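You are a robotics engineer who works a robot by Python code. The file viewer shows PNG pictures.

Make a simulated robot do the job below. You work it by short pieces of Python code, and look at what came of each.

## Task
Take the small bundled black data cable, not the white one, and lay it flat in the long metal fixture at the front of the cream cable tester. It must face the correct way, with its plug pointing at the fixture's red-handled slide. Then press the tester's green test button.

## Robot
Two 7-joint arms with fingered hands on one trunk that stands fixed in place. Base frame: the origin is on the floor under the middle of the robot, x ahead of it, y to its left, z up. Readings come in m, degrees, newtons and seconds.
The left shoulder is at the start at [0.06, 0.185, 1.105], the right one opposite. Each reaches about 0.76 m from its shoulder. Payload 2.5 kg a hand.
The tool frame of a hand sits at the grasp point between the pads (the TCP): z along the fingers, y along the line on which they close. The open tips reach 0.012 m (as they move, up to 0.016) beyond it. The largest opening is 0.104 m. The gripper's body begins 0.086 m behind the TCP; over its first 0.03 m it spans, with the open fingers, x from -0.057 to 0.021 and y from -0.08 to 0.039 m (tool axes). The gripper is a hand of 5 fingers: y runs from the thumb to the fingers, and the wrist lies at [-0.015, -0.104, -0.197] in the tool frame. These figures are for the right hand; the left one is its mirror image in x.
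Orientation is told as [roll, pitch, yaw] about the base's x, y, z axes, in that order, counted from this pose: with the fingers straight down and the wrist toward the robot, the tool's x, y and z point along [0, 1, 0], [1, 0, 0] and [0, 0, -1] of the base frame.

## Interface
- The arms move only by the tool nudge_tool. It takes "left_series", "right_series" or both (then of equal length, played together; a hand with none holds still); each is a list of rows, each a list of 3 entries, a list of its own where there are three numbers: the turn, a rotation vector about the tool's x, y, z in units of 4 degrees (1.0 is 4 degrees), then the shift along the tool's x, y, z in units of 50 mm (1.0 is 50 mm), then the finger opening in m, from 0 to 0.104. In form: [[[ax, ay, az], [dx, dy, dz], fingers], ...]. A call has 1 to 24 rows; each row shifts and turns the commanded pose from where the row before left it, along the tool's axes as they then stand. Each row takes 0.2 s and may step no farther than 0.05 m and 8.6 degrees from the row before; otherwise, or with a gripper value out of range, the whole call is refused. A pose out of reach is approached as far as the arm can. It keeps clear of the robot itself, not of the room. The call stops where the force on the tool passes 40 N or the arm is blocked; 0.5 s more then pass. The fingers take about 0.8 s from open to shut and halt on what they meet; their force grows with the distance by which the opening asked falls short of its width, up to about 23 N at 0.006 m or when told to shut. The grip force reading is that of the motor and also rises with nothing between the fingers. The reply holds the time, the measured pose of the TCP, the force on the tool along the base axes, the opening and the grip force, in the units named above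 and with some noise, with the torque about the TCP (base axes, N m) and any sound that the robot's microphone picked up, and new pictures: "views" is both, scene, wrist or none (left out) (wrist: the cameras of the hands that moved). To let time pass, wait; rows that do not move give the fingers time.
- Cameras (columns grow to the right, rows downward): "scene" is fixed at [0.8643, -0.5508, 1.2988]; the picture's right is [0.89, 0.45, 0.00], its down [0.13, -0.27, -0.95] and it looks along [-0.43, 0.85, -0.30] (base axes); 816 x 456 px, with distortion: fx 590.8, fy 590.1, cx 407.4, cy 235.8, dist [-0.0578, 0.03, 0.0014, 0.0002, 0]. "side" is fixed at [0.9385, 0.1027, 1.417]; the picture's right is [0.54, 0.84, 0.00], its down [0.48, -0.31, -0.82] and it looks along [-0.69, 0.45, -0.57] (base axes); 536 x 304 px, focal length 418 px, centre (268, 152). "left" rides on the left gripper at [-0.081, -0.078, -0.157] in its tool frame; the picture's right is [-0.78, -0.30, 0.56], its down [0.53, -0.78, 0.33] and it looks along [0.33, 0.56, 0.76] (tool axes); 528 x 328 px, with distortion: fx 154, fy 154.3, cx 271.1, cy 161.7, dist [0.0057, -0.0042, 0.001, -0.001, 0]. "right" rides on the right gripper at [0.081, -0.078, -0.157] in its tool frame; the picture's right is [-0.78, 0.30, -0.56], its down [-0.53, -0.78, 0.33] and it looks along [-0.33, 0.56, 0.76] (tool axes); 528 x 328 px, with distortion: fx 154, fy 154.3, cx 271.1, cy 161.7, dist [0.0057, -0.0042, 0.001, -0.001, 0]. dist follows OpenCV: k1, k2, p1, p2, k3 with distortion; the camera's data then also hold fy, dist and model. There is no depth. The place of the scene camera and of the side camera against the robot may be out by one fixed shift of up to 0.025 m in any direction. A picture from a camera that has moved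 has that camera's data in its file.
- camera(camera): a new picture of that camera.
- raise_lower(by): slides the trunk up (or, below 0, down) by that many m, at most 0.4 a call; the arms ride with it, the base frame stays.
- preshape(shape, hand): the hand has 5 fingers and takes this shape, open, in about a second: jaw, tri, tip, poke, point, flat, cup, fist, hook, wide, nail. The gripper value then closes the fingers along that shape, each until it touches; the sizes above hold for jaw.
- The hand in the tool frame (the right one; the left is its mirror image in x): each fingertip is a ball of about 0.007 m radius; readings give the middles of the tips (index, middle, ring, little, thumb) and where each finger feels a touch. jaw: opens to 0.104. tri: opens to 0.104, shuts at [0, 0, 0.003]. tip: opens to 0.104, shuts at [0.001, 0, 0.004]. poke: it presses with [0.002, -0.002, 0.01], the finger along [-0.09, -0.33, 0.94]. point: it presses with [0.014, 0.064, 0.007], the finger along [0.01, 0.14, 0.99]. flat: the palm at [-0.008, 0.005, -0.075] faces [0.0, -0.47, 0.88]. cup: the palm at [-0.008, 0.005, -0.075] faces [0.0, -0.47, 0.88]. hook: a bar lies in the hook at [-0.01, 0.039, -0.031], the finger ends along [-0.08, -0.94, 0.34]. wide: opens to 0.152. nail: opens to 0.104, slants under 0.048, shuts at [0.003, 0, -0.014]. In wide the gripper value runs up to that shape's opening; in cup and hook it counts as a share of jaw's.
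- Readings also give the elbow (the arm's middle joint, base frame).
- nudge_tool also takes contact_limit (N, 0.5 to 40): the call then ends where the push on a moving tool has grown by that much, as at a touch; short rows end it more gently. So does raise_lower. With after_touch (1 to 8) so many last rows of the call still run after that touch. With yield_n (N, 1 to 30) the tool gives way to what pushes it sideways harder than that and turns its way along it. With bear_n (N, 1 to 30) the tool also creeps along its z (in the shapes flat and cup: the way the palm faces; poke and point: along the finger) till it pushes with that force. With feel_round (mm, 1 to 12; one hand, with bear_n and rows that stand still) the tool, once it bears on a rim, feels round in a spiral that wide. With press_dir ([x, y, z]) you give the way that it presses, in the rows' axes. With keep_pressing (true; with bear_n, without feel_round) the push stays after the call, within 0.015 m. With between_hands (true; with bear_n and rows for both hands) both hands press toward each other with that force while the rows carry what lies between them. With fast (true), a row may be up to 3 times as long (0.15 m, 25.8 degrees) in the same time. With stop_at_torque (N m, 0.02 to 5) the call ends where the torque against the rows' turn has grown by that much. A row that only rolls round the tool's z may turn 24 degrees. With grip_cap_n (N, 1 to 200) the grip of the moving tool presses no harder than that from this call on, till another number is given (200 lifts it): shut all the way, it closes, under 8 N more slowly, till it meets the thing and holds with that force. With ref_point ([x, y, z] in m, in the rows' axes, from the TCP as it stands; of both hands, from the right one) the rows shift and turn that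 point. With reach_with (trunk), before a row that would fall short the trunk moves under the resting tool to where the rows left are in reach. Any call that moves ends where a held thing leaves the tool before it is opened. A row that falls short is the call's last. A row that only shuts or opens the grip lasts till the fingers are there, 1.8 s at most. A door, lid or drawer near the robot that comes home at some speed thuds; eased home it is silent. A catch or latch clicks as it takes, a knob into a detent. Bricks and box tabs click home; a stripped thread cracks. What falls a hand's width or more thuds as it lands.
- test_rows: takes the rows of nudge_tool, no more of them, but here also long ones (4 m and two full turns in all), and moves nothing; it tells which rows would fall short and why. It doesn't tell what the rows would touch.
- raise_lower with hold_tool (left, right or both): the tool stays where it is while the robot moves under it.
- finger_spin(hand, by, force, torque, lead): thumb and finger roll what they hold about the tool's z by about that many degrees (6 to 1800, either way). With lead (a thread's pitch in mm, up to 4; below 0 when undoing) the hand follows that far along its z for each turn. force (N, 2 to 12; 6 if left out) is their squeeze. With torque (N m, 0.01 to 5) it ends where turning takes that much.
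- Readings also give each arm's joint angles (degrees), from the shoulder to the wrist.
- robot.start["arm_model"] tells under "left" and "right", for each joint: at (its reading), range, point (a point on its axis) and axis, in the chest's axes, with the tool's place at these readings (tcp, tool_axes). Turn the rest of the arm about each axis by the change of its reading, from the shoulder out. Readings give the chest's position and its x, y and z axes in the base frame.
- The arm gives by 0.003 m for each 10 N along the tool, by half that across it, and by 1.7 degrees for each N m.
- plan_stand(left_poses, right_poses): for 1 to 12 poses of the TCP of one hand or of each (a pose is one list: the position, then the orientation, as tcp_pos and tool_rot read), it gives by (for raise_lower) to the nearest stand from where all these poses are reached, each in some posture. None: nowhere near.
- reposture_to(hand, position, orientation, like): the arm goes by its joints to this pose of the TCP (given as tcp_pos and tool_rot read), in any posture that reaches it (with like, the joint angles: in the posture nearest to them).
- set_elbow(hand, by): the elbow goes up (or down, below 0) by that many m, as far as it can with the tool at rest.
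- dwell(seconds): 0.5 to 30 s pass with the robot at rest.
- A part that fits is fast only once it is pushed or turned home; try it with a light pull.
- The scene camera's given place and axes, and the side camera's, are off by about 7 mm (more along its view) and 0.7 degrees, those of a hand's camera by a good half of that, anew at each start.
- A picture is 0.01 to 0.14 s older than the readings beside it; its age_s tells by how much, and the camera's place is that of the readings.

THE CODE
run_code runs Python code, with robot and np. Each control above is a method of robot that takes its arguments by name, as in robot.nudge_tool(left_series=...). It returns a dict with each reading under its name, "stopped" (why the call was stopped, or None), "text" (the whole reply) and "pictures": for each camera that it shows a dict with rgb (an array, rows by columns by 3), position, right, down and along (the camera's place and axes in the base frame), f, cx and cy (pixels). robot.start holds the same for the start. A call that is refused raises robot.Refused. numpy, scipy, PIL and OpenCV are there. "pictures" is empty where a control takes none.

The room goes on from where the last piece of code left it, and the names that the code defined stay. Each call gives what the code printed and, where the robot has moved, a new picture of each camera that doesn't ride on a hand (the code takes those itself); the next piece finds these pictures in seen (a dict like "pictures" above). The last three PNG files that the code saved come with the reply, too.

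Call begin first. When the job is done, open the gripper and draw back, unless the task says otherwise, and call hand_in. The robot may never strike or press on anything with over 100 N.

Request:
begin()

```text
The code runs in /workdir/runs/start0.
clock: 0.0
left_tcp_pos: [0.364, 0.405, 1.0283]
left_tool_rot: [0.0, 0.0, 0.0]
left_force: [-0.1, 0.0, 0.7]
left_ft_torque: [0.0, -0.03, -0.03]
left_gripper_width: 0.1037
left_grasp_force: 0.1
left_shape: jaw
left_fingertips: [[-0.0063, 0.0584, 0.003], [0.0108, 0.0589, 0.0034], [0.0282, 0.0601, -0.0002], [0.042, 0.0574, -0.0191], [0.0001, -0.0588, 0.0016]]
left_joint angles: [-12.1, 76.9, 50.9, 111.7, 82.5, -94.2, 11.3]
left_elbow: [0.061, 0.4502, 1.058]
right_tcp_pos: [0.4395, 0.0564, 0.98]
right_tool_rot: [0.0, -0.1, 0.1]
right_force: [0.6, 0.4, -0.1]
right_ft_torque: [0.02, 0.02, -0.01]
right_gripper_width: 0.104
right_grasp_force: 0.1
right_shape: jaw
right_fingertips: [[0.0054, 0.0578, 0.0031], [-0.0108, 0.0588, 0.0039], [-0.0275, 0.059, -0.0001], [-0.042, 0.0565, -0.0185], [-0.0004, -0.0597, 0.0019]]
right_joint angles: [105.2, 11.5, -90.5, 102.5, -111.9, 89.9, -88.9]
right_elbow: [0.3211, -0.2201, 1.1757]
trunk travel left (down, up): [-0.5, 0.44]
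chest position: [0.0012, -0.0001, 1.1056]
chest axes: [[1.0, 0.0002, 0.0], [-0.0002, 1.0, 0.0], [0.0, 0.0, 1.0]]
at 0 s; pictures: scene, side
```

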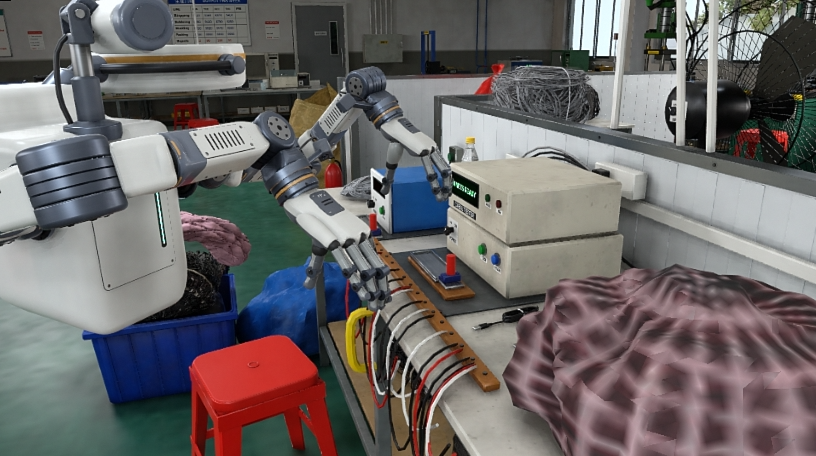

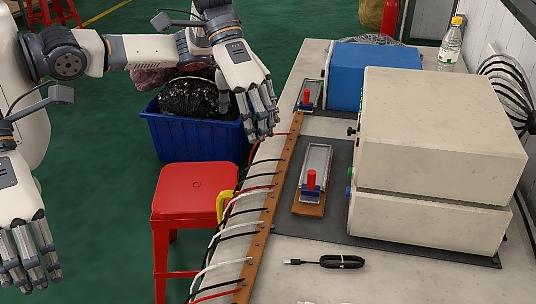

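```python
from PIL import Image
import cv2
print(robot.start.keys())
print(robot.start['text'][:3000])
P={}
for c in ['scene','side','left','right']:
    r=robot.camera(camera=c)
    p=r['pictures'][c]; P[c]=p
    print(c,{k:(v if k!='rgb' else v.shape) for k,v in p.items()})
def up(rgb,box=None,s=3,name='a.png'):
    im=Image.fromarray(rgb)
    if box: im=im.crop(box)
    im=im.resize((im.width*s,im.height*s),Image.BICUBIC); im.save(name)
up(P['side']['rgb'],None,3,'side.png')
up(P['left']['rgb'],None,2,'left.png')
up(P['right']['rgb'],None,2,'right.png')
```

```text
dict_keys(['stopped', 'text', 'clock', 'left_tcp_pos', 'left_tool_rot', 'left_force', 'left_ft_torque', 'left_gripper_width', 'left_grasp_force', 'left_shape', 'left_fingertips', 'left_joint angles', 'left_elbow', 'right_tcp_pos', 'right_tool_rot', 'right_force', 'right_ft_torque', 'right_gripper_width', 'right_grasp_force', 'right_shape', 'right_fingertips', 'right_joint angles', 'right_elbow', 'trunk travel left (down, up)', 'chest position', 'chest axes', 'pictures', 'arm_model'])
clock: 0.0
left_tcp_pos: [0.364, 0.405, 1.0283]
left_tool_rot: [0.0, 0.0, 0.0]
left_force: [-0.1, 0.0, 0.7]
left_ft_torque: [0.0, -0.03, -0.03]
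left_gripper_width: 0.1037
left_grasp_force: 0.1
left_shape: jaw
left_fingertips: [[-0.0063, 0.0584, 0.003], [0.0108, 0.0589, 0.0034], [0.0282, 0.0601, -0.0002], [0.042, 0.0574, -0.0191], [0.0001, -0.0588, 0.0016]]
left_joint angles: [-12.1, 76.9, 50.9, 111.7, 82.5, -94.2, 11.3]
left_elbow: [0.061, 0.4502, 1.058]
right_tcp_pos: [0.4395, 0.0564, 0.98]
right_tool_rot: [0.0, -0.1, 0.1]
right_force: [0.6, 0.4, -0.1]
right_ft_torque: [0.02, 0.02, -0.01]
right_gripper_width: 0.104
right_grasp_force: 0.1
right_shape: jaw
right_fingertips: [[0.0054, 0.0578, 0.0031], [-0.0108, 0.0588, 0.0039], [-0.0275, 0.059, -0.0001], [-0.042, 0.0565, -0.0185], [-0.0004, -0.0597, 0.0019]]
right_joint angles: [105.2, 11.5, -90.5, 102.5, -111.9, 89.9, -88.9]
right_elbow: [0.3211, -0.2201, 1.1757]
trunk travel left (down, up): [-0.5, 0.44]
chest position: [0.0012, -0.0001, 1.1056]
chest axes: [[1.0, 0.0002, 0.0], [-0.0002, 1.0, 0.0], [0.0, 0.0, 1.0]]
scene {'position': array([ 0.8643, -0.5508,  1.2988]), 'right': array([0.8932, 0.4497, 0.    ]), 'down': array([ 0.1345, -0.2672, -0.9542]), 'along': array([-0.4291,  0.8523, -0.2992]), 'f': 590.8, 'cx': 407.4, 'cy': 235.8, 'fy': 590.1, 'dist': array([-0.0578,  0.03  ,  0.0014,  0.0002,  0.    ]), 'model': 'radial', 'age_s': 0.099, 'rgb': (456, 816, 3)}
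side {'position': array([0.9385, 0.1027, 1.417 ]), 'right': array([0.5411, 0.841 , 0.    ]), 'down': array([ 0.478 , -0.3075, -0.8228]), 'along': array([-0.6919,  0.4452, -0.5684]), 'f': 417.6, 'cx': 268.0, 'cy': 152.0, 'age_s': 0.064, 'rgb': (304, 536, 3)}
left {'position': array([0.2855, 0.3234, 1.1855]), 'right': array([-0.2966, -0.7762, -0.5563]), 'down': array([-0.7767,  0.5349, -0.3323]), 'along': array([ 0.5556,  0.3335, -0.7617]), 'f': 154.0, 'cx': 271.1, 'cy': 161.7, 'fy': 154.3, 'dist': array([ 0.0057, -0.0042,  0.001 , -0.001 ,  0.    ]), 'model': 'radial', 'age_s': 0.048, 'rgb': (328, 528, 3)}
right {'position': array([0.3603, 0.1369, 1.1377]), 'right': array([ 0.2964, -0.7768,  0.5556]), 'down': array([-0.7769, -0.5344, -0.3327]), 'along': array([ 0.5554, -0.3331, -0.762 ]), 'f': 154.0, 'cx': 271.1, 'cy': 161.7, 'fy': 154.3, 'dist': array([ 0.0057, -0.0042,  0.001 , -0.001 ,  0.    ]), 'model': 'radial', 'age_s': 0.027, 'rgb': (328, 528, 3)}
at 0 s; pictures: side.png, left.png, right.png
```

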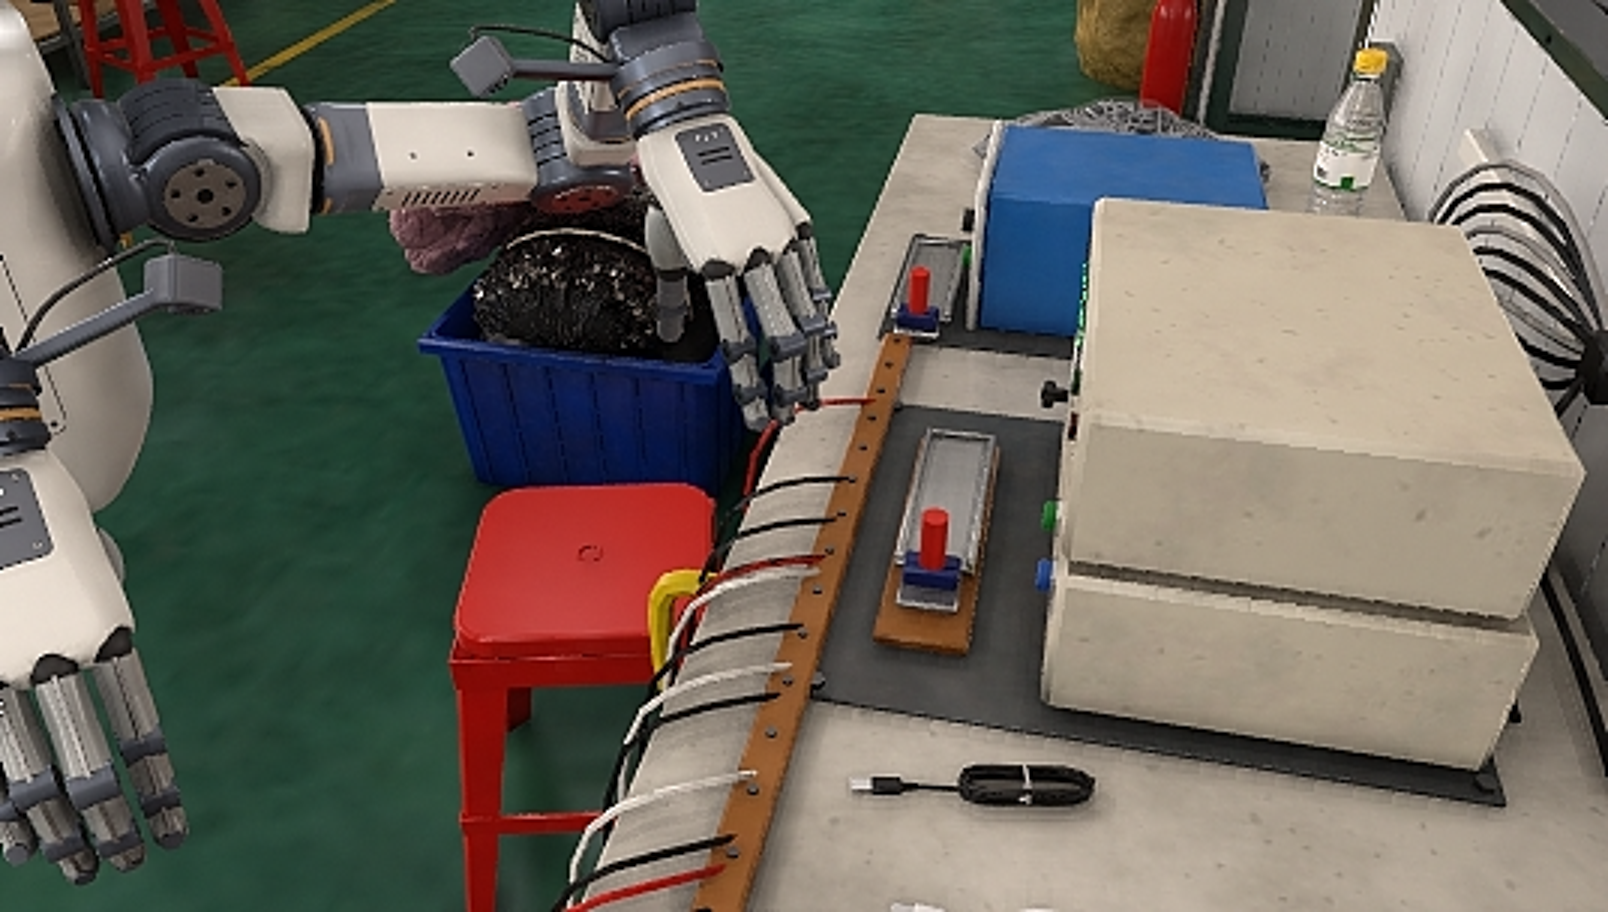

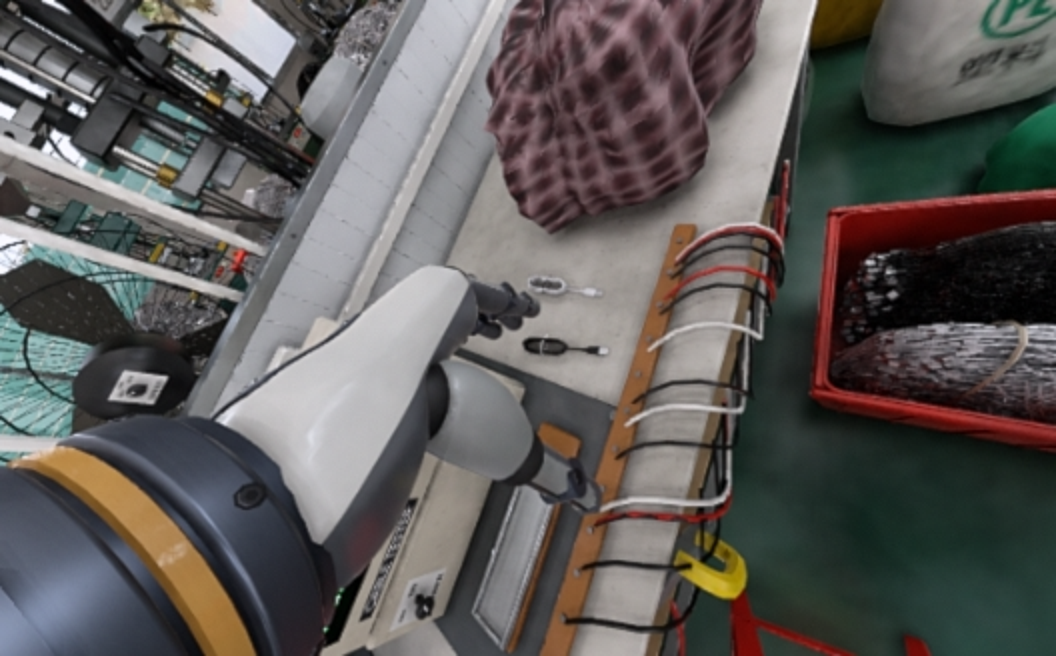

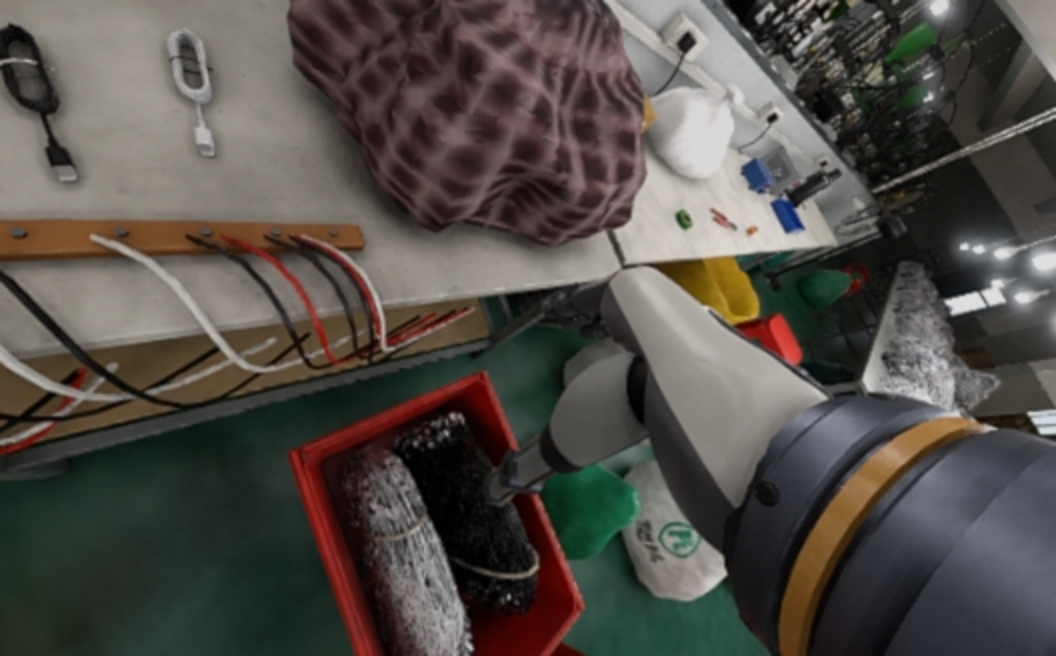

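```python
def KD(p):
    K=np.array([[p['f'],0,p['cx']],[0,p.get('fy',p['f']),p['cy']],[0,0,1.]])
    D=np.array(p.get('dist',np.zeros(5)),float)
    return K,D
def Rc(p):
    R=np.array([p['right'],p['down'],p['along']],float)
    u,s,vt=np.linalg.svd(R); return u@vt
def ray(p,uv):
    K,D=KD(p)
    n=cv2.undistortPoints(np.array([[uv]],float),K,D)[0,0]
    d=Rc(p).T@np.array([n[0],n[1],1.]); return np.array(p['position'],float),d/np.linalg.norm(d)
def proj(p,X):
    K,D=KD(p); X=np.atleast_2d(np.array(X,float))
    Xc=(X-p['position'])@Rc(p).T
    return cv2.projectPoints(Xc,np.zeros(3),np.zeros(3),K,D)[0][:,0,:]
def tri(obs):
    A=np.zeros((3,3));b=np.zeros(3)
    rs=[ray(p,uv) for p,uv in obs]
    for o,d in rs:
        M=np.eye(3)-np.outer(d,d);A+=M;b+=M@o
    X=np.linalg.solve(A,b)
    return X.round(4),[round(float(np.linalg.norm(np.cross(X-o,d))),4) for o,d in rs]
def onz(p,uv,z):
    o,d=ray(p,uv); return (o+d*(z-o[2])/d[2]).round(4)
from PIL import ImageDraw
def zoom(rgb,box,s,name,step=10,pts=None):
    im=Image.fromarray(rgb).crop(box); im=im.resize((im.width*s,im.height*s),Image.BICUBIC)
    d=ImageDraw.Draw(im)
    for x in range((box[0]//step+1)*step,box[2],step):
        X=(x-box[0]+.5)*s; d.line([(X,0),(X,8)],fill=(255,255,0)); d.text((X-8,9),str(x),fill=(255,255,0))
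    for y in range((box[1]//step+1)*step,box[3],step):
        Y=(y-box[1]+.5)*s; d.line([(0,Y),(8,Y)],fill=(255,255,0)); d.text((10,Y-5),str(y),fill=(255,255,0))
    if pts is not None:
        for u,v in pts:
            X=(u-box[0]+.5)*s;Y=(v-box[1]+.5)*s; d.ellipse([X-3,Y-3,X+3,Y+3],outline=(0,255,255))
    im.save(name)
zoom(P['scene']['rgb'],(380,160,580,340),6,'a.png')
zoom(P['side']['rgb'],(250,130,400,304),7,'b.png')
zoom(P['left']['rgb'],(190,120,340,328),6,'c.png')
print(robot.start['arm_model'])
```

```text
{'left': {'at': [-12.07, 76.9, 50.93, 111.66, 82.47, -94.17, 11.31], 'range': [[-66.0, 170.0], [-23.0, 147.0], [-147.0, 147.0], [2.0, 144.0], [-164.0, 164.0], [-115.0, 115.0], [-172.0, 172.0]], 'point': [[0.06, 0.1262, 0.0], [0.06, 0.185, 0.0], [0.0562, 0.2639, -0.018], [0.0627, 0.4515, -0.0477], [0.1289, 0.4546, 0.0065], [0.2592, 0.42, 0.1208], [0.2923, 0.42, 0.0769]], 'axis': [[0.0, -1.0, 0.0], [0.9779, 0.0, -0.209], [0.0474, -0.974, 0.2216], [0.6309, -0.1429, -0.7626], [-0.7372, 0.1959, -0.6466], [-0.1569, -0.9805, -0.1181], [-0.6018, 0.0001, 0.7986]], 'slides': [False, False, False, False, False, False, False], 'tcp': [0.3637, 0.4049, -0.0764], 'tool_axes': [[0.0003, 1.0, 0.0001], [1.0, -0.0003, 0.0], [0.0, 0.0001, -1.0]]}, 'right': {'at': [105.21, 11.54, -90.52, 102.49, -111.88, 89.89, -88.87], 'range': [[-66.0, 170.0], [-23.0, 147.0], [-147.0, 147.0], [2.0, 144.0], [-164.0, 164.0], [-115.0, 115.0], [-172.0, 172.0]], 'point': [[0.06, -0.1262, 0.0], [0.06, -0.185, 0.0], [0.1366, -0.2012, 0.0208], [0.3192, -0.2194, 0.0703], [0.3374, -0.1359, 0.0744], [0.3349, 0.0409, 0.0721], [0.368, 0.0409, 0.0282]], 'axis': [[0.0, -1.0, 0.0], [0.2624, 0.0, -0.965], [0.9455, -0.2, 0.2571], [-0.2606, 0.009, 0.9654], [-0.0137, 0.9998, -0.013], [-0.7986, -0.0188, -0.6015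], [0.6016, -0.0002, -0.7988]], 'slides': [False, False, False, False, False, False, False], 'tcp': [0.4393, 0.0559, -0.1251], 'tool_axes': [[0.0008, 1.0, 0.0004], [1.0, -0.0008, -0.0002], [-0.0002, 0.0004, -1.0]]}}
at 0 s; pictures: a.png, b.png, c.png
```

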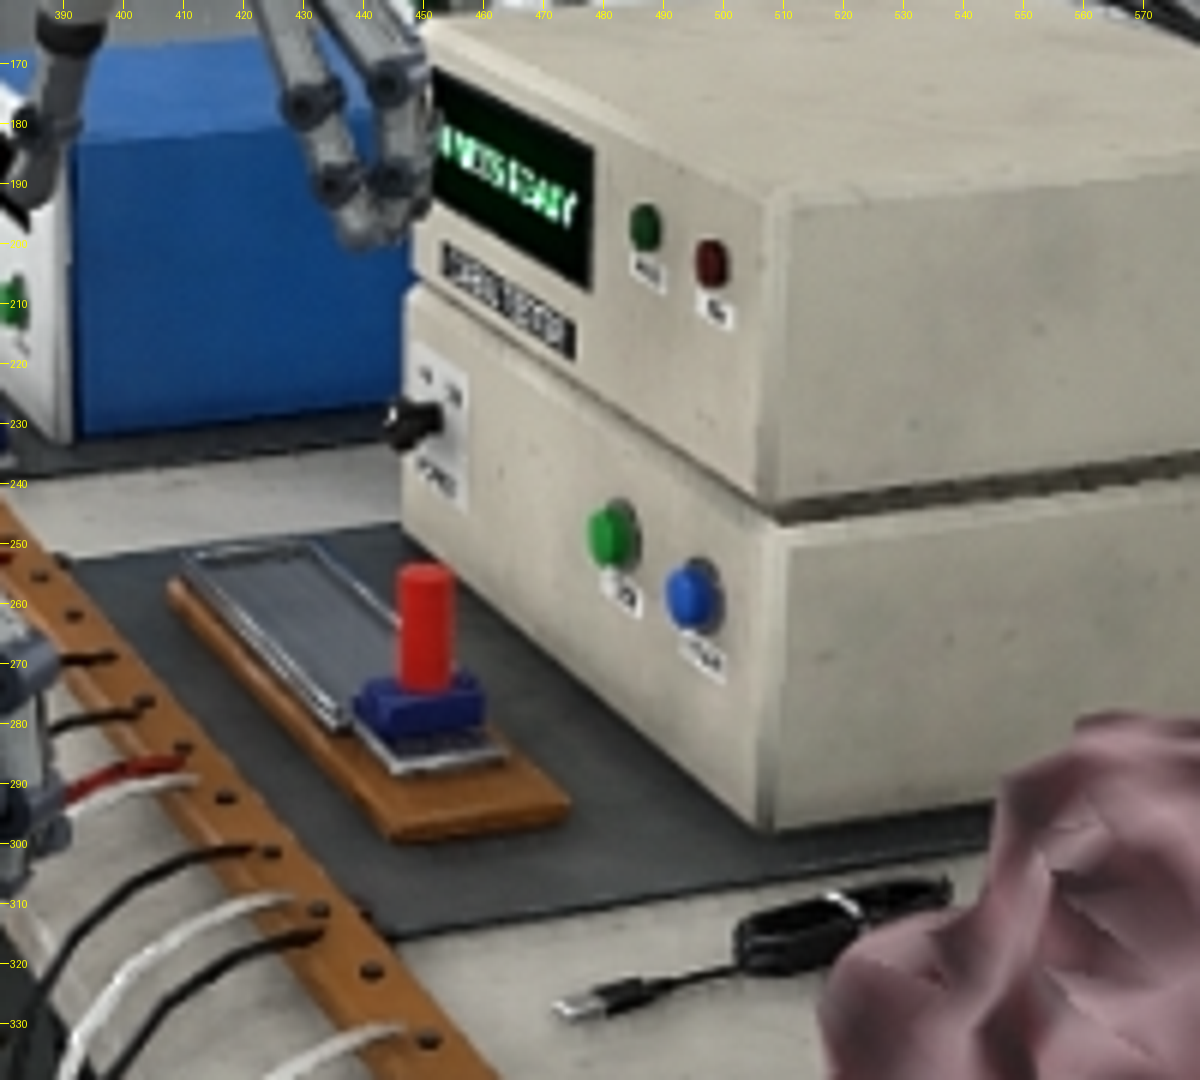

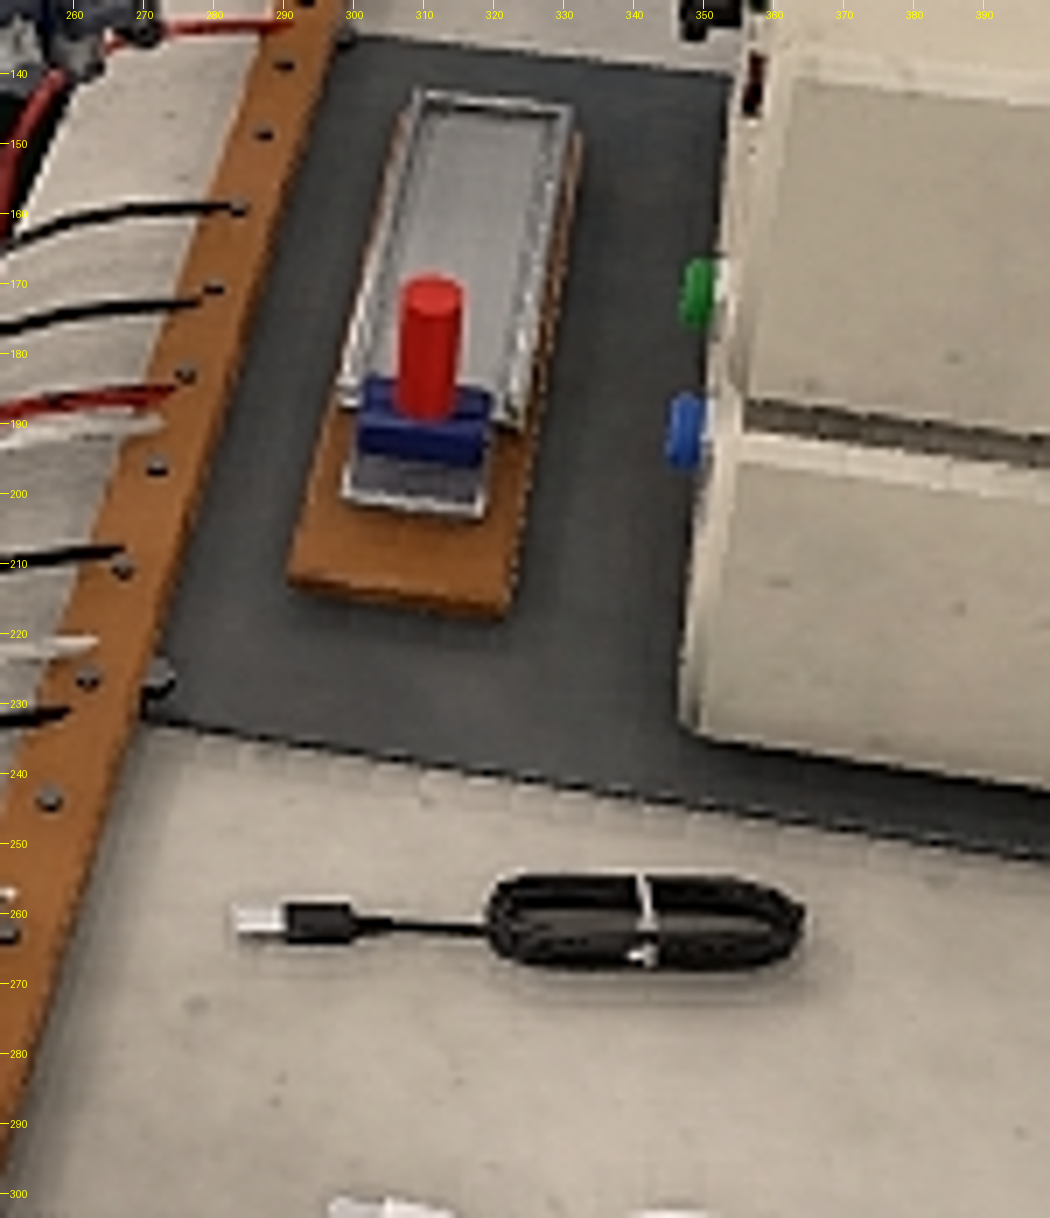

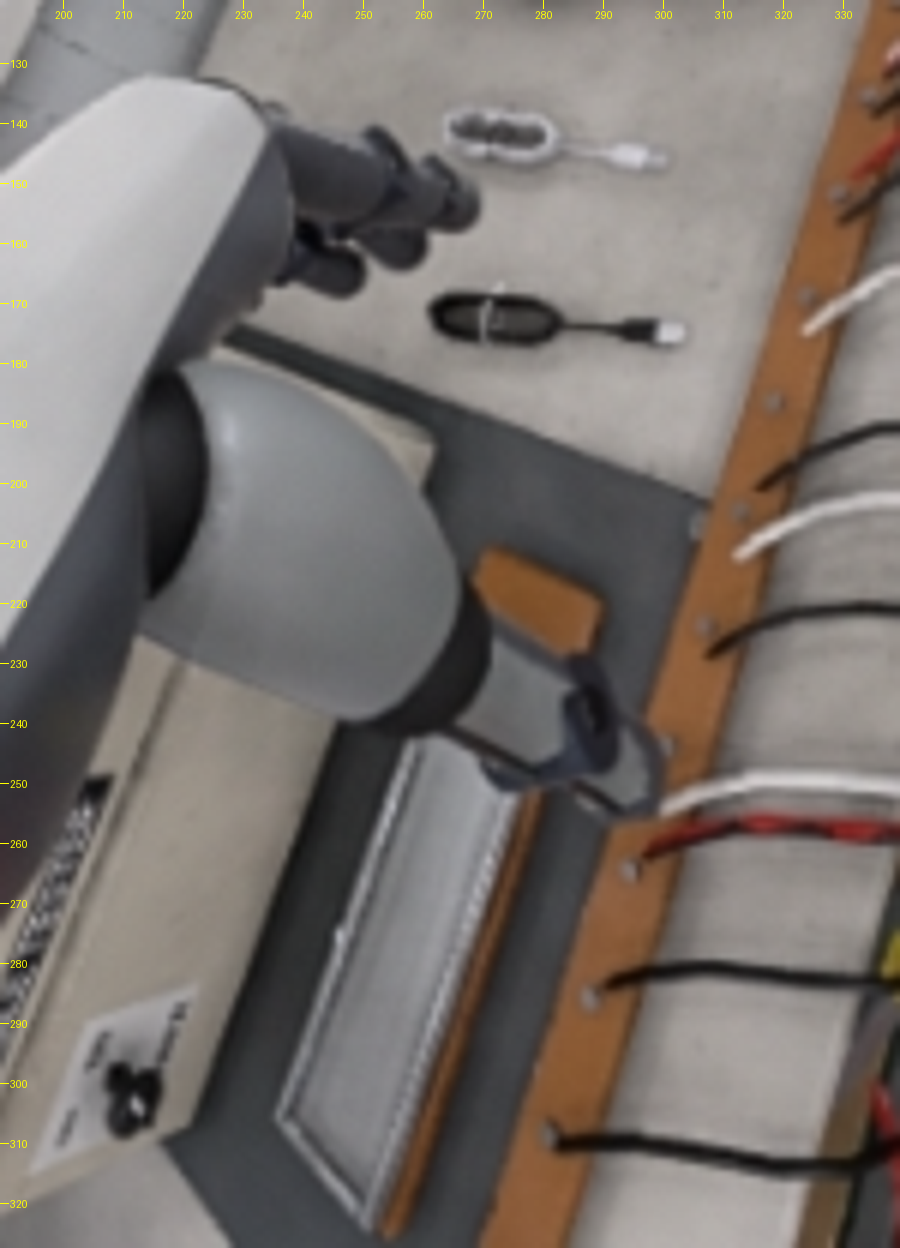

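```python
sc,sd,L,Rr=P['scene'],P['side'],P['left'],P['right']
def T(n,obs): print(n,*tri(obs))
T('plugtip',[(sc,(472.5,328)),(sd,(283,261)),(L,(303.5,175.2)),(Rr,(34,90))])
T('plugtip hand',[(L,(303.5,175.2)),(Rr,(34,90))])
T('plugtip fixed',[(sc,(472.5,328)),(sd,(283,261))])
T('tie',[(sc,(520,309.5)),(sd,(342,259)),(L,(270.5,172.3)),(Rr,(10,30.5))])
T('tie hand',[(L,(270.5,172.3)),(Rr,(10,30.5))])
T('tie fixed',[(sc,(520,309.5)),(sd,(342,259))])
T('red top',[(sc,(450.3,254.5)),(sd,(311,171.5))])
T('green',[(sc,(480.5,249)),(sd,(348,171))])
T('blue',[(sc,(493.5,259)),(sd,(346,191))])
T('tray far L',[(sc,(410,251.5)),(sd,(309,142.5)),(L,(250.5,323))])
T('tray far R',[(sc,(432,250)),(sd,(331,145)),(L,(236,306))])
T('tray near L',[(sc,(436,279)),(sd,(298,186))])
T('board near L',[(sc,(444.5,297.5)),(sd,(290.5,211.5)),(L,(290,219.5))])
T('board near R',[(sc,(474.5,292.5)),(sd,(322,215.5)),(L,(271,210.5))])
T('tester corner bottom',[(sc,(507,298)),(sd,(348,234))])
T('tester corner top',[(sc,(508,192)),(sd,(360,139))])
T('knob',[(sc,(446,230)),(sd,(348,131)),(L,(213,304))])
```

```text
plugtip [0.4885 0.4298 0.7702] [0.0248, 0.0023, 0.0099, 0.0136]
plugtip hand [0.4788 0.4225 0.7677] [0.0022, 0.0022]
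plugtip fixed [0.5133 0.4126 0.7996] [0.0054, 0.0054]
tie [0.555  0.5253 0.7802] [0.0269, 0.0037, 0.0096, 0.0151]
tie hand [0.5447 0.5168 0.7769] [0.0032, 0.0032]
tie fixed [0.5797 0.498  0.8164] [0.0053, 0.0053]
red top [0.4083 0.5523 0.8871] [0.0041, 0.0041]
green [0.4518 0.6162 0.888 ] [0.0058, 0.0058]
blue [0.4968 0.5713 0.8862] [0.0059, 0.0059]
tray far L [0.2229 0.6946 0.812 ] [0.0202, 0.0026, 0.0181]
tray far R [0.2603 0.7415 0.8066] [0.0222, 0.0041, 0.0185]
tray near L [0.3784 0.5443 0.8296] [0.0055, 0.0055]
board near L [0.3957 0.5151 0.789 ] [0.0196, 0.0037, 0.0165]
board near R [0.4442 0.5652 0.7889] [0.021, 0.0044, 0.0173]
tester corner bottom [0.5357 0.5528 0.8118] [0.0059, 0.0059]
tester corner top [0.5299 0.5499 1.036 ] [0.0026, 0.0026]
knob [0.2829 0.7756 0.8512] [0.0237, 0.0052, 0.0191]
at 0 s; pictures: none, as the robot has not moved
```

```python
from scipy.spatial.transform import Rotation as Ro
R0=np.array([[0,1,0],[1,0,0],[0,0,-1.]]).T
def Rm(rpy): return Ro.from_euler('xyz',rpy,degrees=True).as_matrix()@R0
def rpy(R): return Ro.from_matrix(R@R0.T).as_euler('xyz',degrees=True)
S={'r':robot.start}
def upd(r):
    if 'left_tcp_pos' in r: S['r']=r
    return r
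def pose(h='left'):
    r=S['r']; return np.array(r[h+'_tcp_pos'],float),Rm(r[h+'_tool_rot'])
G={'left':0.104,'right':0.104}
def mkrows(p0,Ra,p1,Rb,g,step=0.03,astep=6,nmin=1):
    rv=Ro.from_matrix(Ra.T@Rb).as_rotvec()
    n=int(max(nmin,np.ceil(np.linalg.norm(p1-p0)/step),np.ceil(np.degrees(np.linalg.norm(rv))/astep)))
    rows=[];R=Ra.copy()
    for i in range(n):
        d=R.T@((p1-p0)/n)
        rows.append([(np.degrees(rv)/n/4).tolist(),(d/0.05).tolist(),float(g)])
        R=R@Ro.from_rotvec(rv/n).as_matrix()
    return rows
def st(r,h='left'):
    print('t',r.get('clock'),'stop',r.get('stopped'),'pos',r[h+'_tcp_pos'],'rot',r[h+'_tool_rot'],'F',r[h+'_force'],'w',r[h+'_gripper_width'],'gf',r[h+'_grasp_force'],'elb',r[h+'_elbow'],'J',r[h+'_joint angles'])
def go(p,rot=None,h='left',g=None,step=0.03,astep=6,nmin=1,test=False,quiet=False,**kw):
    p0,Ra=pose(h)
    Rb=Ra if rot is None else (np.array(rot) if np.ndim(rot)==2 else Rm(rot))
    if g is None: g=G[h]
    rows=mkrows(p0,Ra,np.array(p,float),Rb,g,step,astep,nmin)
    if test:
        r=robot.test_rows(**{h+'_series':rows[:24]}); print(r['text']); return r
    G[h]=g
    for i in range(0,len(rows),24):
        r=upd(robot.nudge_tool(**{h+'_series':rows[i:i+24]},**kw))
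        if r['stopped']: break
    if not quiet: st(r,h)
    return r
V={'L0':L,'R0':Rr,'sc':sc,'sd':sd}
VP={'L0':pose('left'),'R0':pose('right')}
def snap(name,h='left'):
    r=robot.camera(camera=h); V[name]=r['pictures'][h]
    if h in('left','right'): VP[name]=pose(h)
    return V[name]
go([0.42,0.38,0.97],[0,0,40],test=True)
r=go([0.42,0.38,0.97],[0,0,40])
print(r['text'])
upd(robot.dwell(seconds=0.5))
snap('L1'); up(V['L1']['rgb'],None,3,'a.png')
```

```text
every row is in reach
left fingertips at the last pose, as now bent (base frame): [[0.468, 0.412, 0.967], [0.458, 0.426, 0.966], [0.448, 0.44, 0.97], [0.436, 0.449, 0.989], [0.374, 0.342, 0.968]]
t 1.9 stop None pos [0.4203, 0.3799, 0.9694] rot [0.0, 0.0, 39.8] F [0.3, 0.3, 0.0] w 0.1037 gf 0.0 elb [0.1002, 0.4468, 1.1545] J [-24.5, 101.0, 32.3, 117.1, 66.9, -81.1, 74.6]
clock: 1.9
left_tcp_pos: [0.4203, 0.3799, 0.9694]
left_tool_rot: [0.0, 0.0, 39.8]
left_force: [0.3, 0.3, 0.0]
left_ft_torque: [-0.01, 0.0, -0.03]
left_gripper_width: 0.1037
left_grasp_force: 0.0
left_shape: jaw
left_fingertips: [[-0.0063, 0.0584, 0.003], [0.0108, 0.0589, 0.0034], [0.0282, 0.0601, -0.0002], [0.042, 0.0574, -0.0191], [0.0001, -0.0588, 0.0016]]
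left_joint angles: [-24.5, 101.0, 32.3, 117.1, 66.9, -81.1, 74.6]
left_elbow: [0.1002, 0.4468, 1.1545]
right_tcp_pos: [0.4395, 0.0564, 0.98]
right_tool_rot: [0.0, -0.1, 0.1]
right_force: [-0.8, -0.1, -0.5]
right_ft_torque: [-0.01, 0.01, -0.01]
right_gripper_width: 0.104
right_grasp_force: 0.1
right_shape: jaw
right_fingertips: [[0.0054, 0.0578, 0.0031], [-0.0108, 0.0588, 0.0039], [-0.0275, 0.059, -0.0001], [-0.042, 0.0565, -0.0185], [-0.0004, -0.0597, 0.0019]]
right_joint angles: [105.2, 11.5, -90.5, 102.5, -111.9, 89.9, -88.9]
right_elbow: [0.3211, -0.2201, 1.1757]
left joints allow a turn about the tool's z of: [160.0, -130.0]
trunk travel left (down, up): [-0.5, 0.44]
chest position: [0.0012, -0.0002, 1.1056]
chest axes: [[1.0, 0.0, 0.0], [0.0, 1.0, 0.0001], [0.0, -0.0001, 1.0]]
at 2 s; pictures: scene, side, a.png
```

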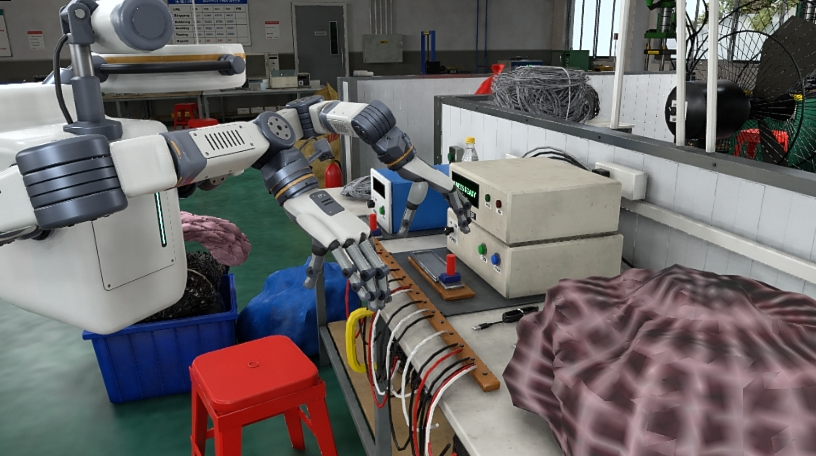

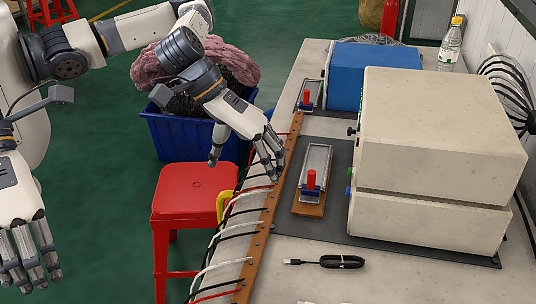

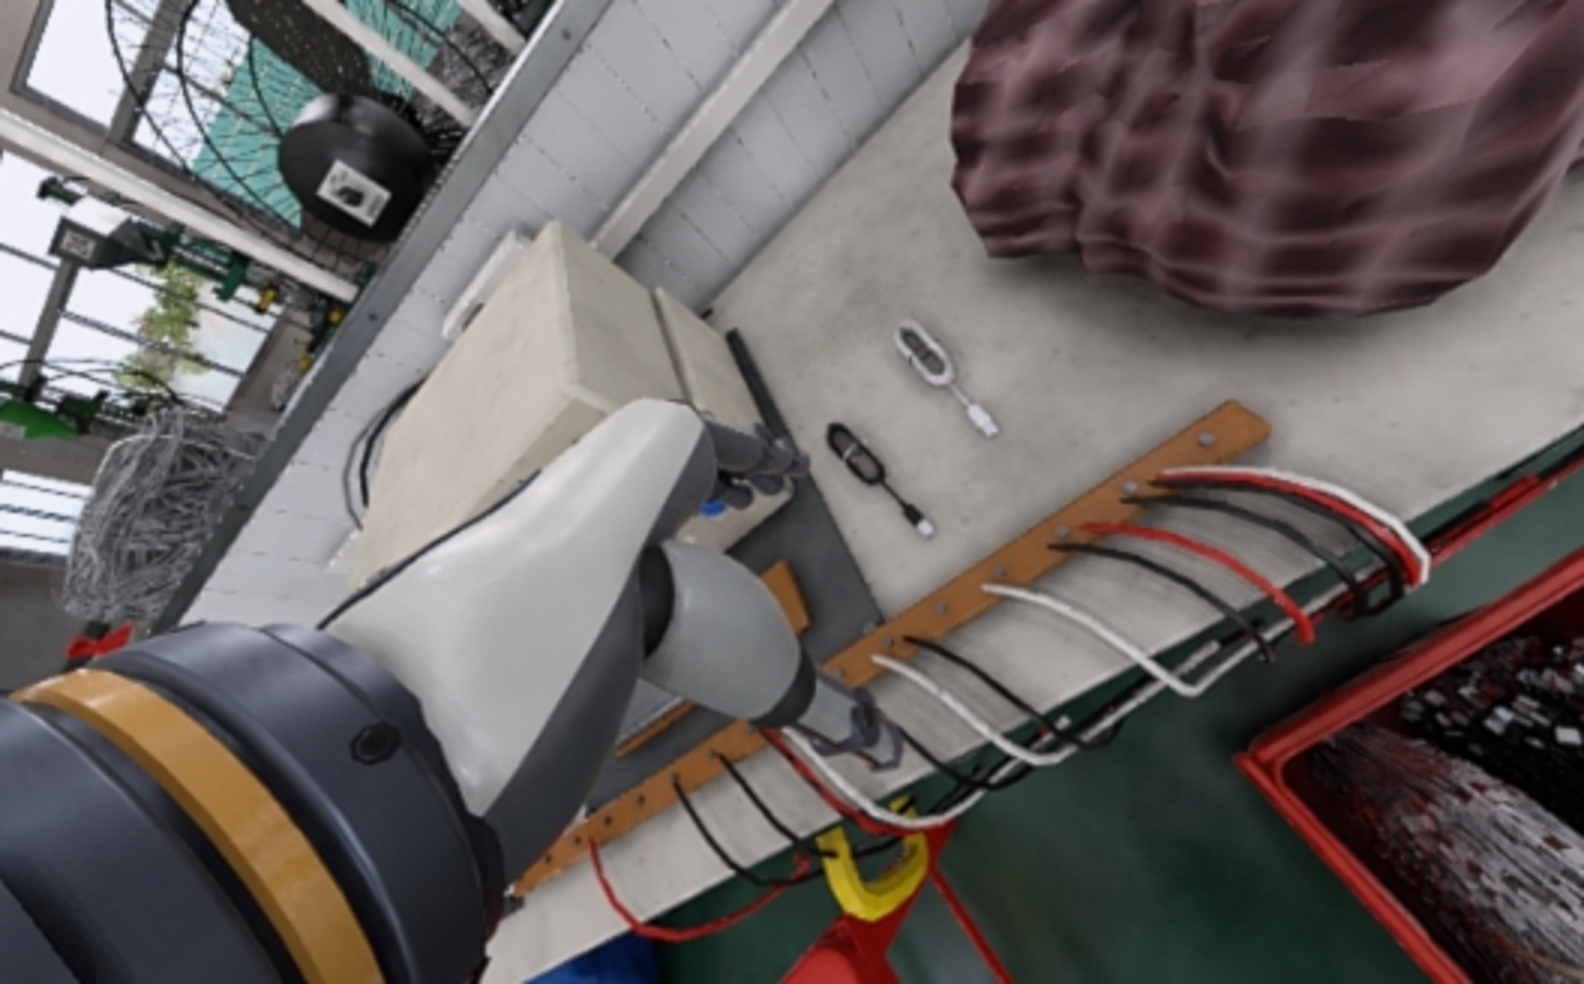

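```python
snap('sc1','scene');snap('sd1','side'); VP['sc1']=VP['sd1']=pose('left')
go([0.30,0.54,0.97],[0,0,40]); upd(robot.dwell(seconds=0.5)); snap('L2'); up(V['L2']['rgb'],None,3,'a.png')
snap('sc2','scene');snap('sd2','side'); VP['sc2']=VP['sd2']=pose('left')
go([0.19,0.67,0.95],[0,0,42]); upd(robot.dwell(seconds=0.5)); snap('L3'); up(V['L3']['rgb'],None,3,'b.png')
snap('sc3','scene');snap('sd3','side'); VP['sc3']=VP['sd3']=pose('left')
```

```text
t 4.2 stop None pos [0.2979, 0.5376, 0.9722] rot [-0.1, 0.0, 40.0] F [-0.1, -1.3, -0.4] w 0.1037 gf 0.2 elb [0.0273, 0.4302, 0.989] J [-19.5, 59.8, 63.9, 109.4, 51.8, -101.2, 20.2]
t 6.4 stop None pos [0.1908, 0.6709, 0.9484] rot [-0.1, 0.1, 42.3] F [0.0, -0.4, -0.6] w 0.1037 gf 0.0 elb [0.0107, 0.4258, 0.9921] J [-24.5, 58.2, 85.4, 80.1, 49.3, -94.6, -13.6]
at 7 s; pictures: scene, side, a.png, b.png
```

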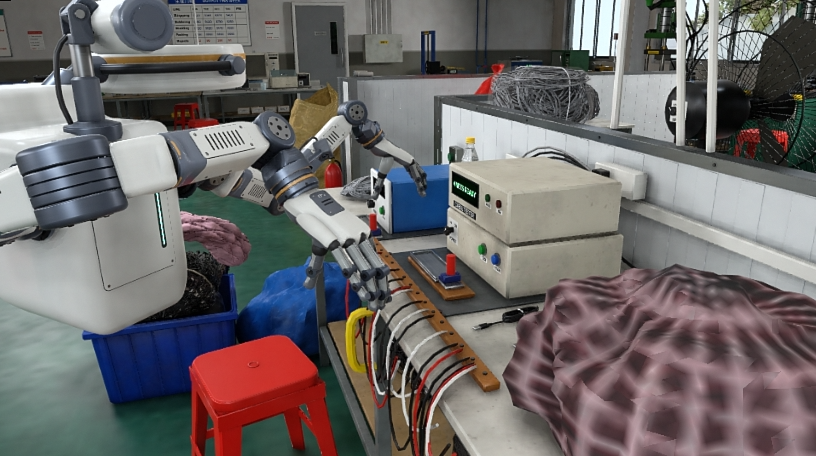

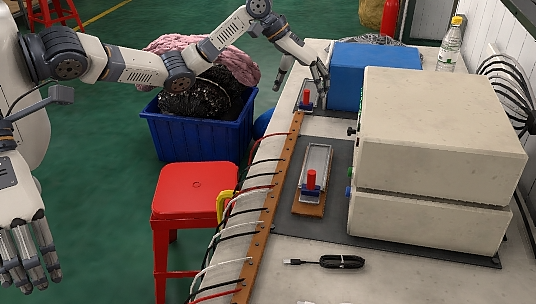

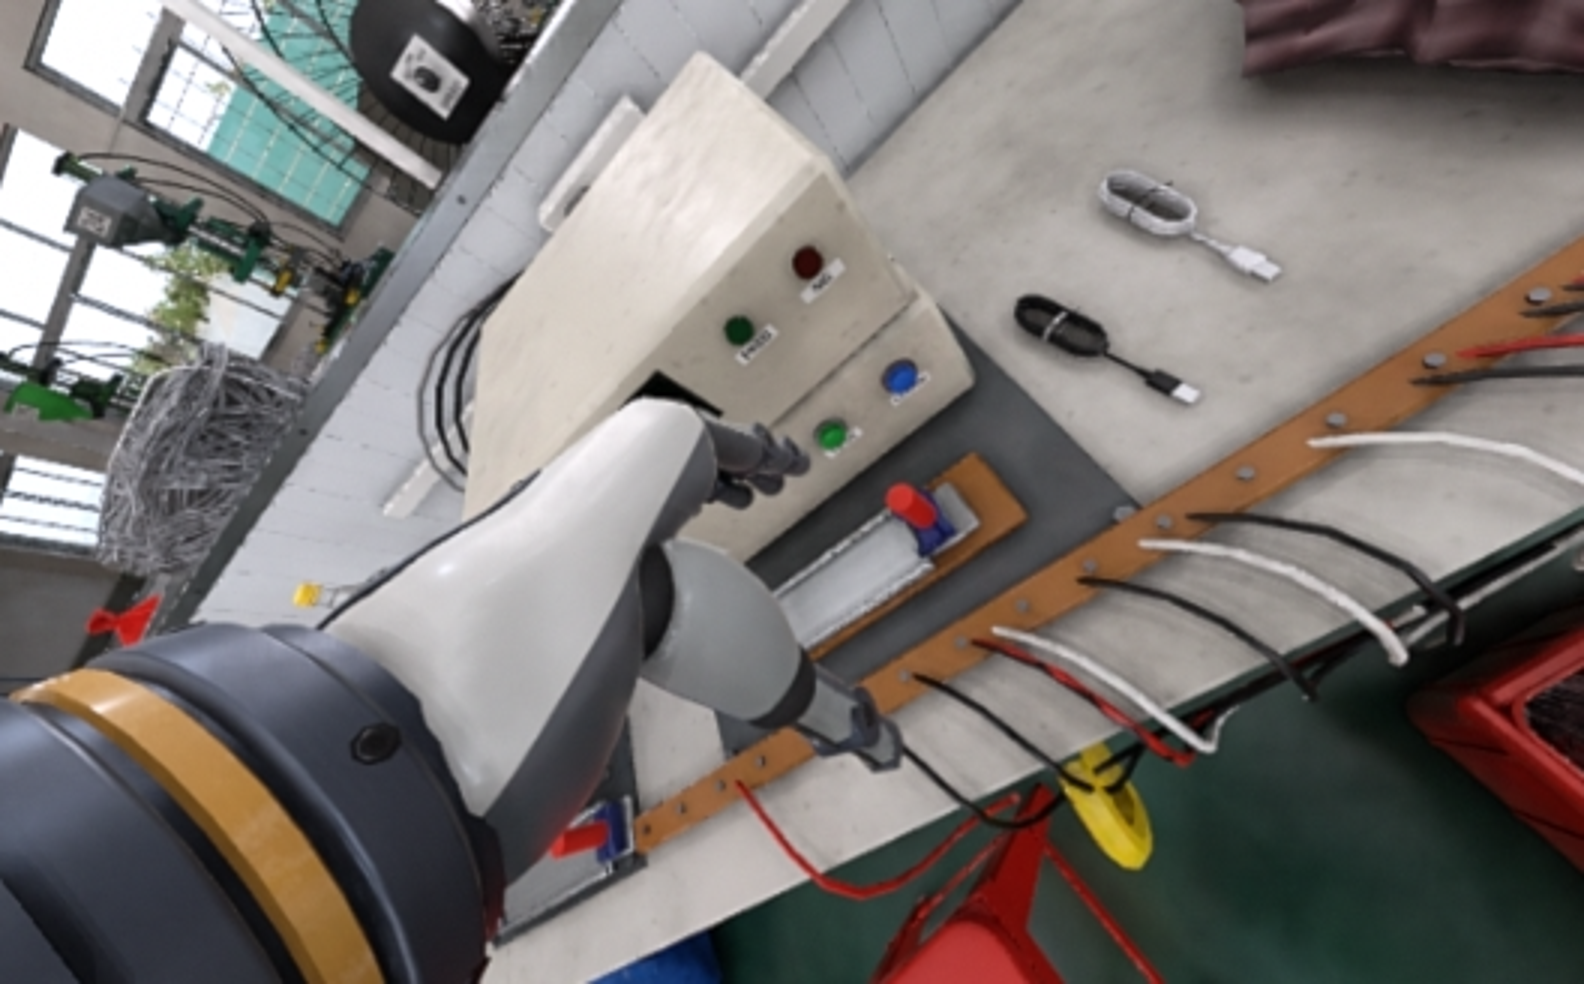

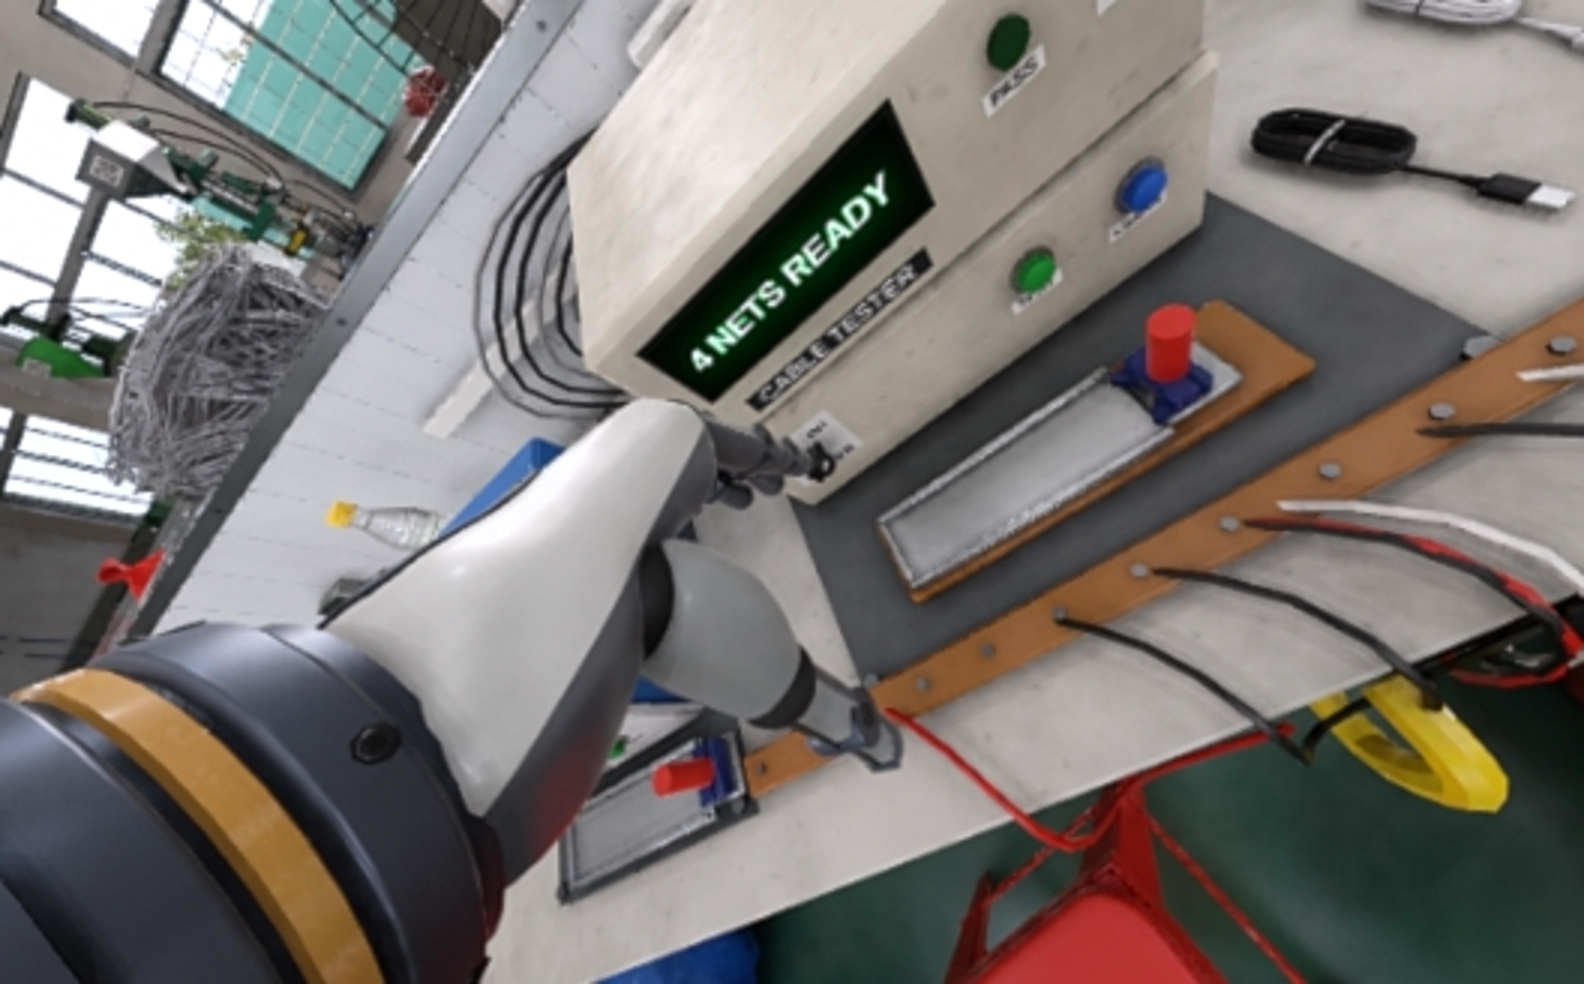

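```python
go([0.24,0.61,0.93],[0,0,15]); upd(robot.dwell(seconds=0.5)); snap('L4'); up(V['L4']['rgb'],None,3,'a.png')
snap('sc4','scene');snap('sd4','side'); VP['sc4']=VP['sd4']=pose('left')
go([0.33,0.49,0.96],[0,0,15]);
go([0.43,0.43,0.92],[0,0,15]); upd(robot.dwell(seconds=0.5)); snap('L5'); up(V['L5']['rgb'],None,3,'b.png')
snap('sc5','scene');snap('sd5','side'); VP['sc5']=VP['sd5']=pose('left')
```

```text
t 8.3 stop None pos [0.2381, 0.6094, 0.9305] rot [0.2, 0.0, 14.8] F [0.5, 0.5, -0.5] w 0.1037 gf 0.0 elb [0.0133, 0.4198, 0.9786] J [-22.9, 56.4, 77.4, 84.5, 64.7, -96.0, -28.4]
t 10.5 stop None pos [0.3303, 0.4902, 0.9598] rot [0.1, 0.1, 14.9] F [0.2, -0.3, -0.4] w 0.1037 gf 0.0 elb [0.0347, 0.4247, 0.9887] J [-17.0, 60.3, 58.1, 109.0, 64.9, -95.6, 4.5]
t 11.9 stop None pos [0.4315, 0.4295, 0.9214] rot [-0.1, -0.3, 14.9] F [-0.4, -0.3, 0.5] w 0.1037 gf 0.1 elb [0.0729, 0.451, 1.0614] J [-7.5, 79.9, 18.5, 105.2, 66.0, -69.7, 28.4]
at 12 s; pictures: scene, side, a.png, b.png
```

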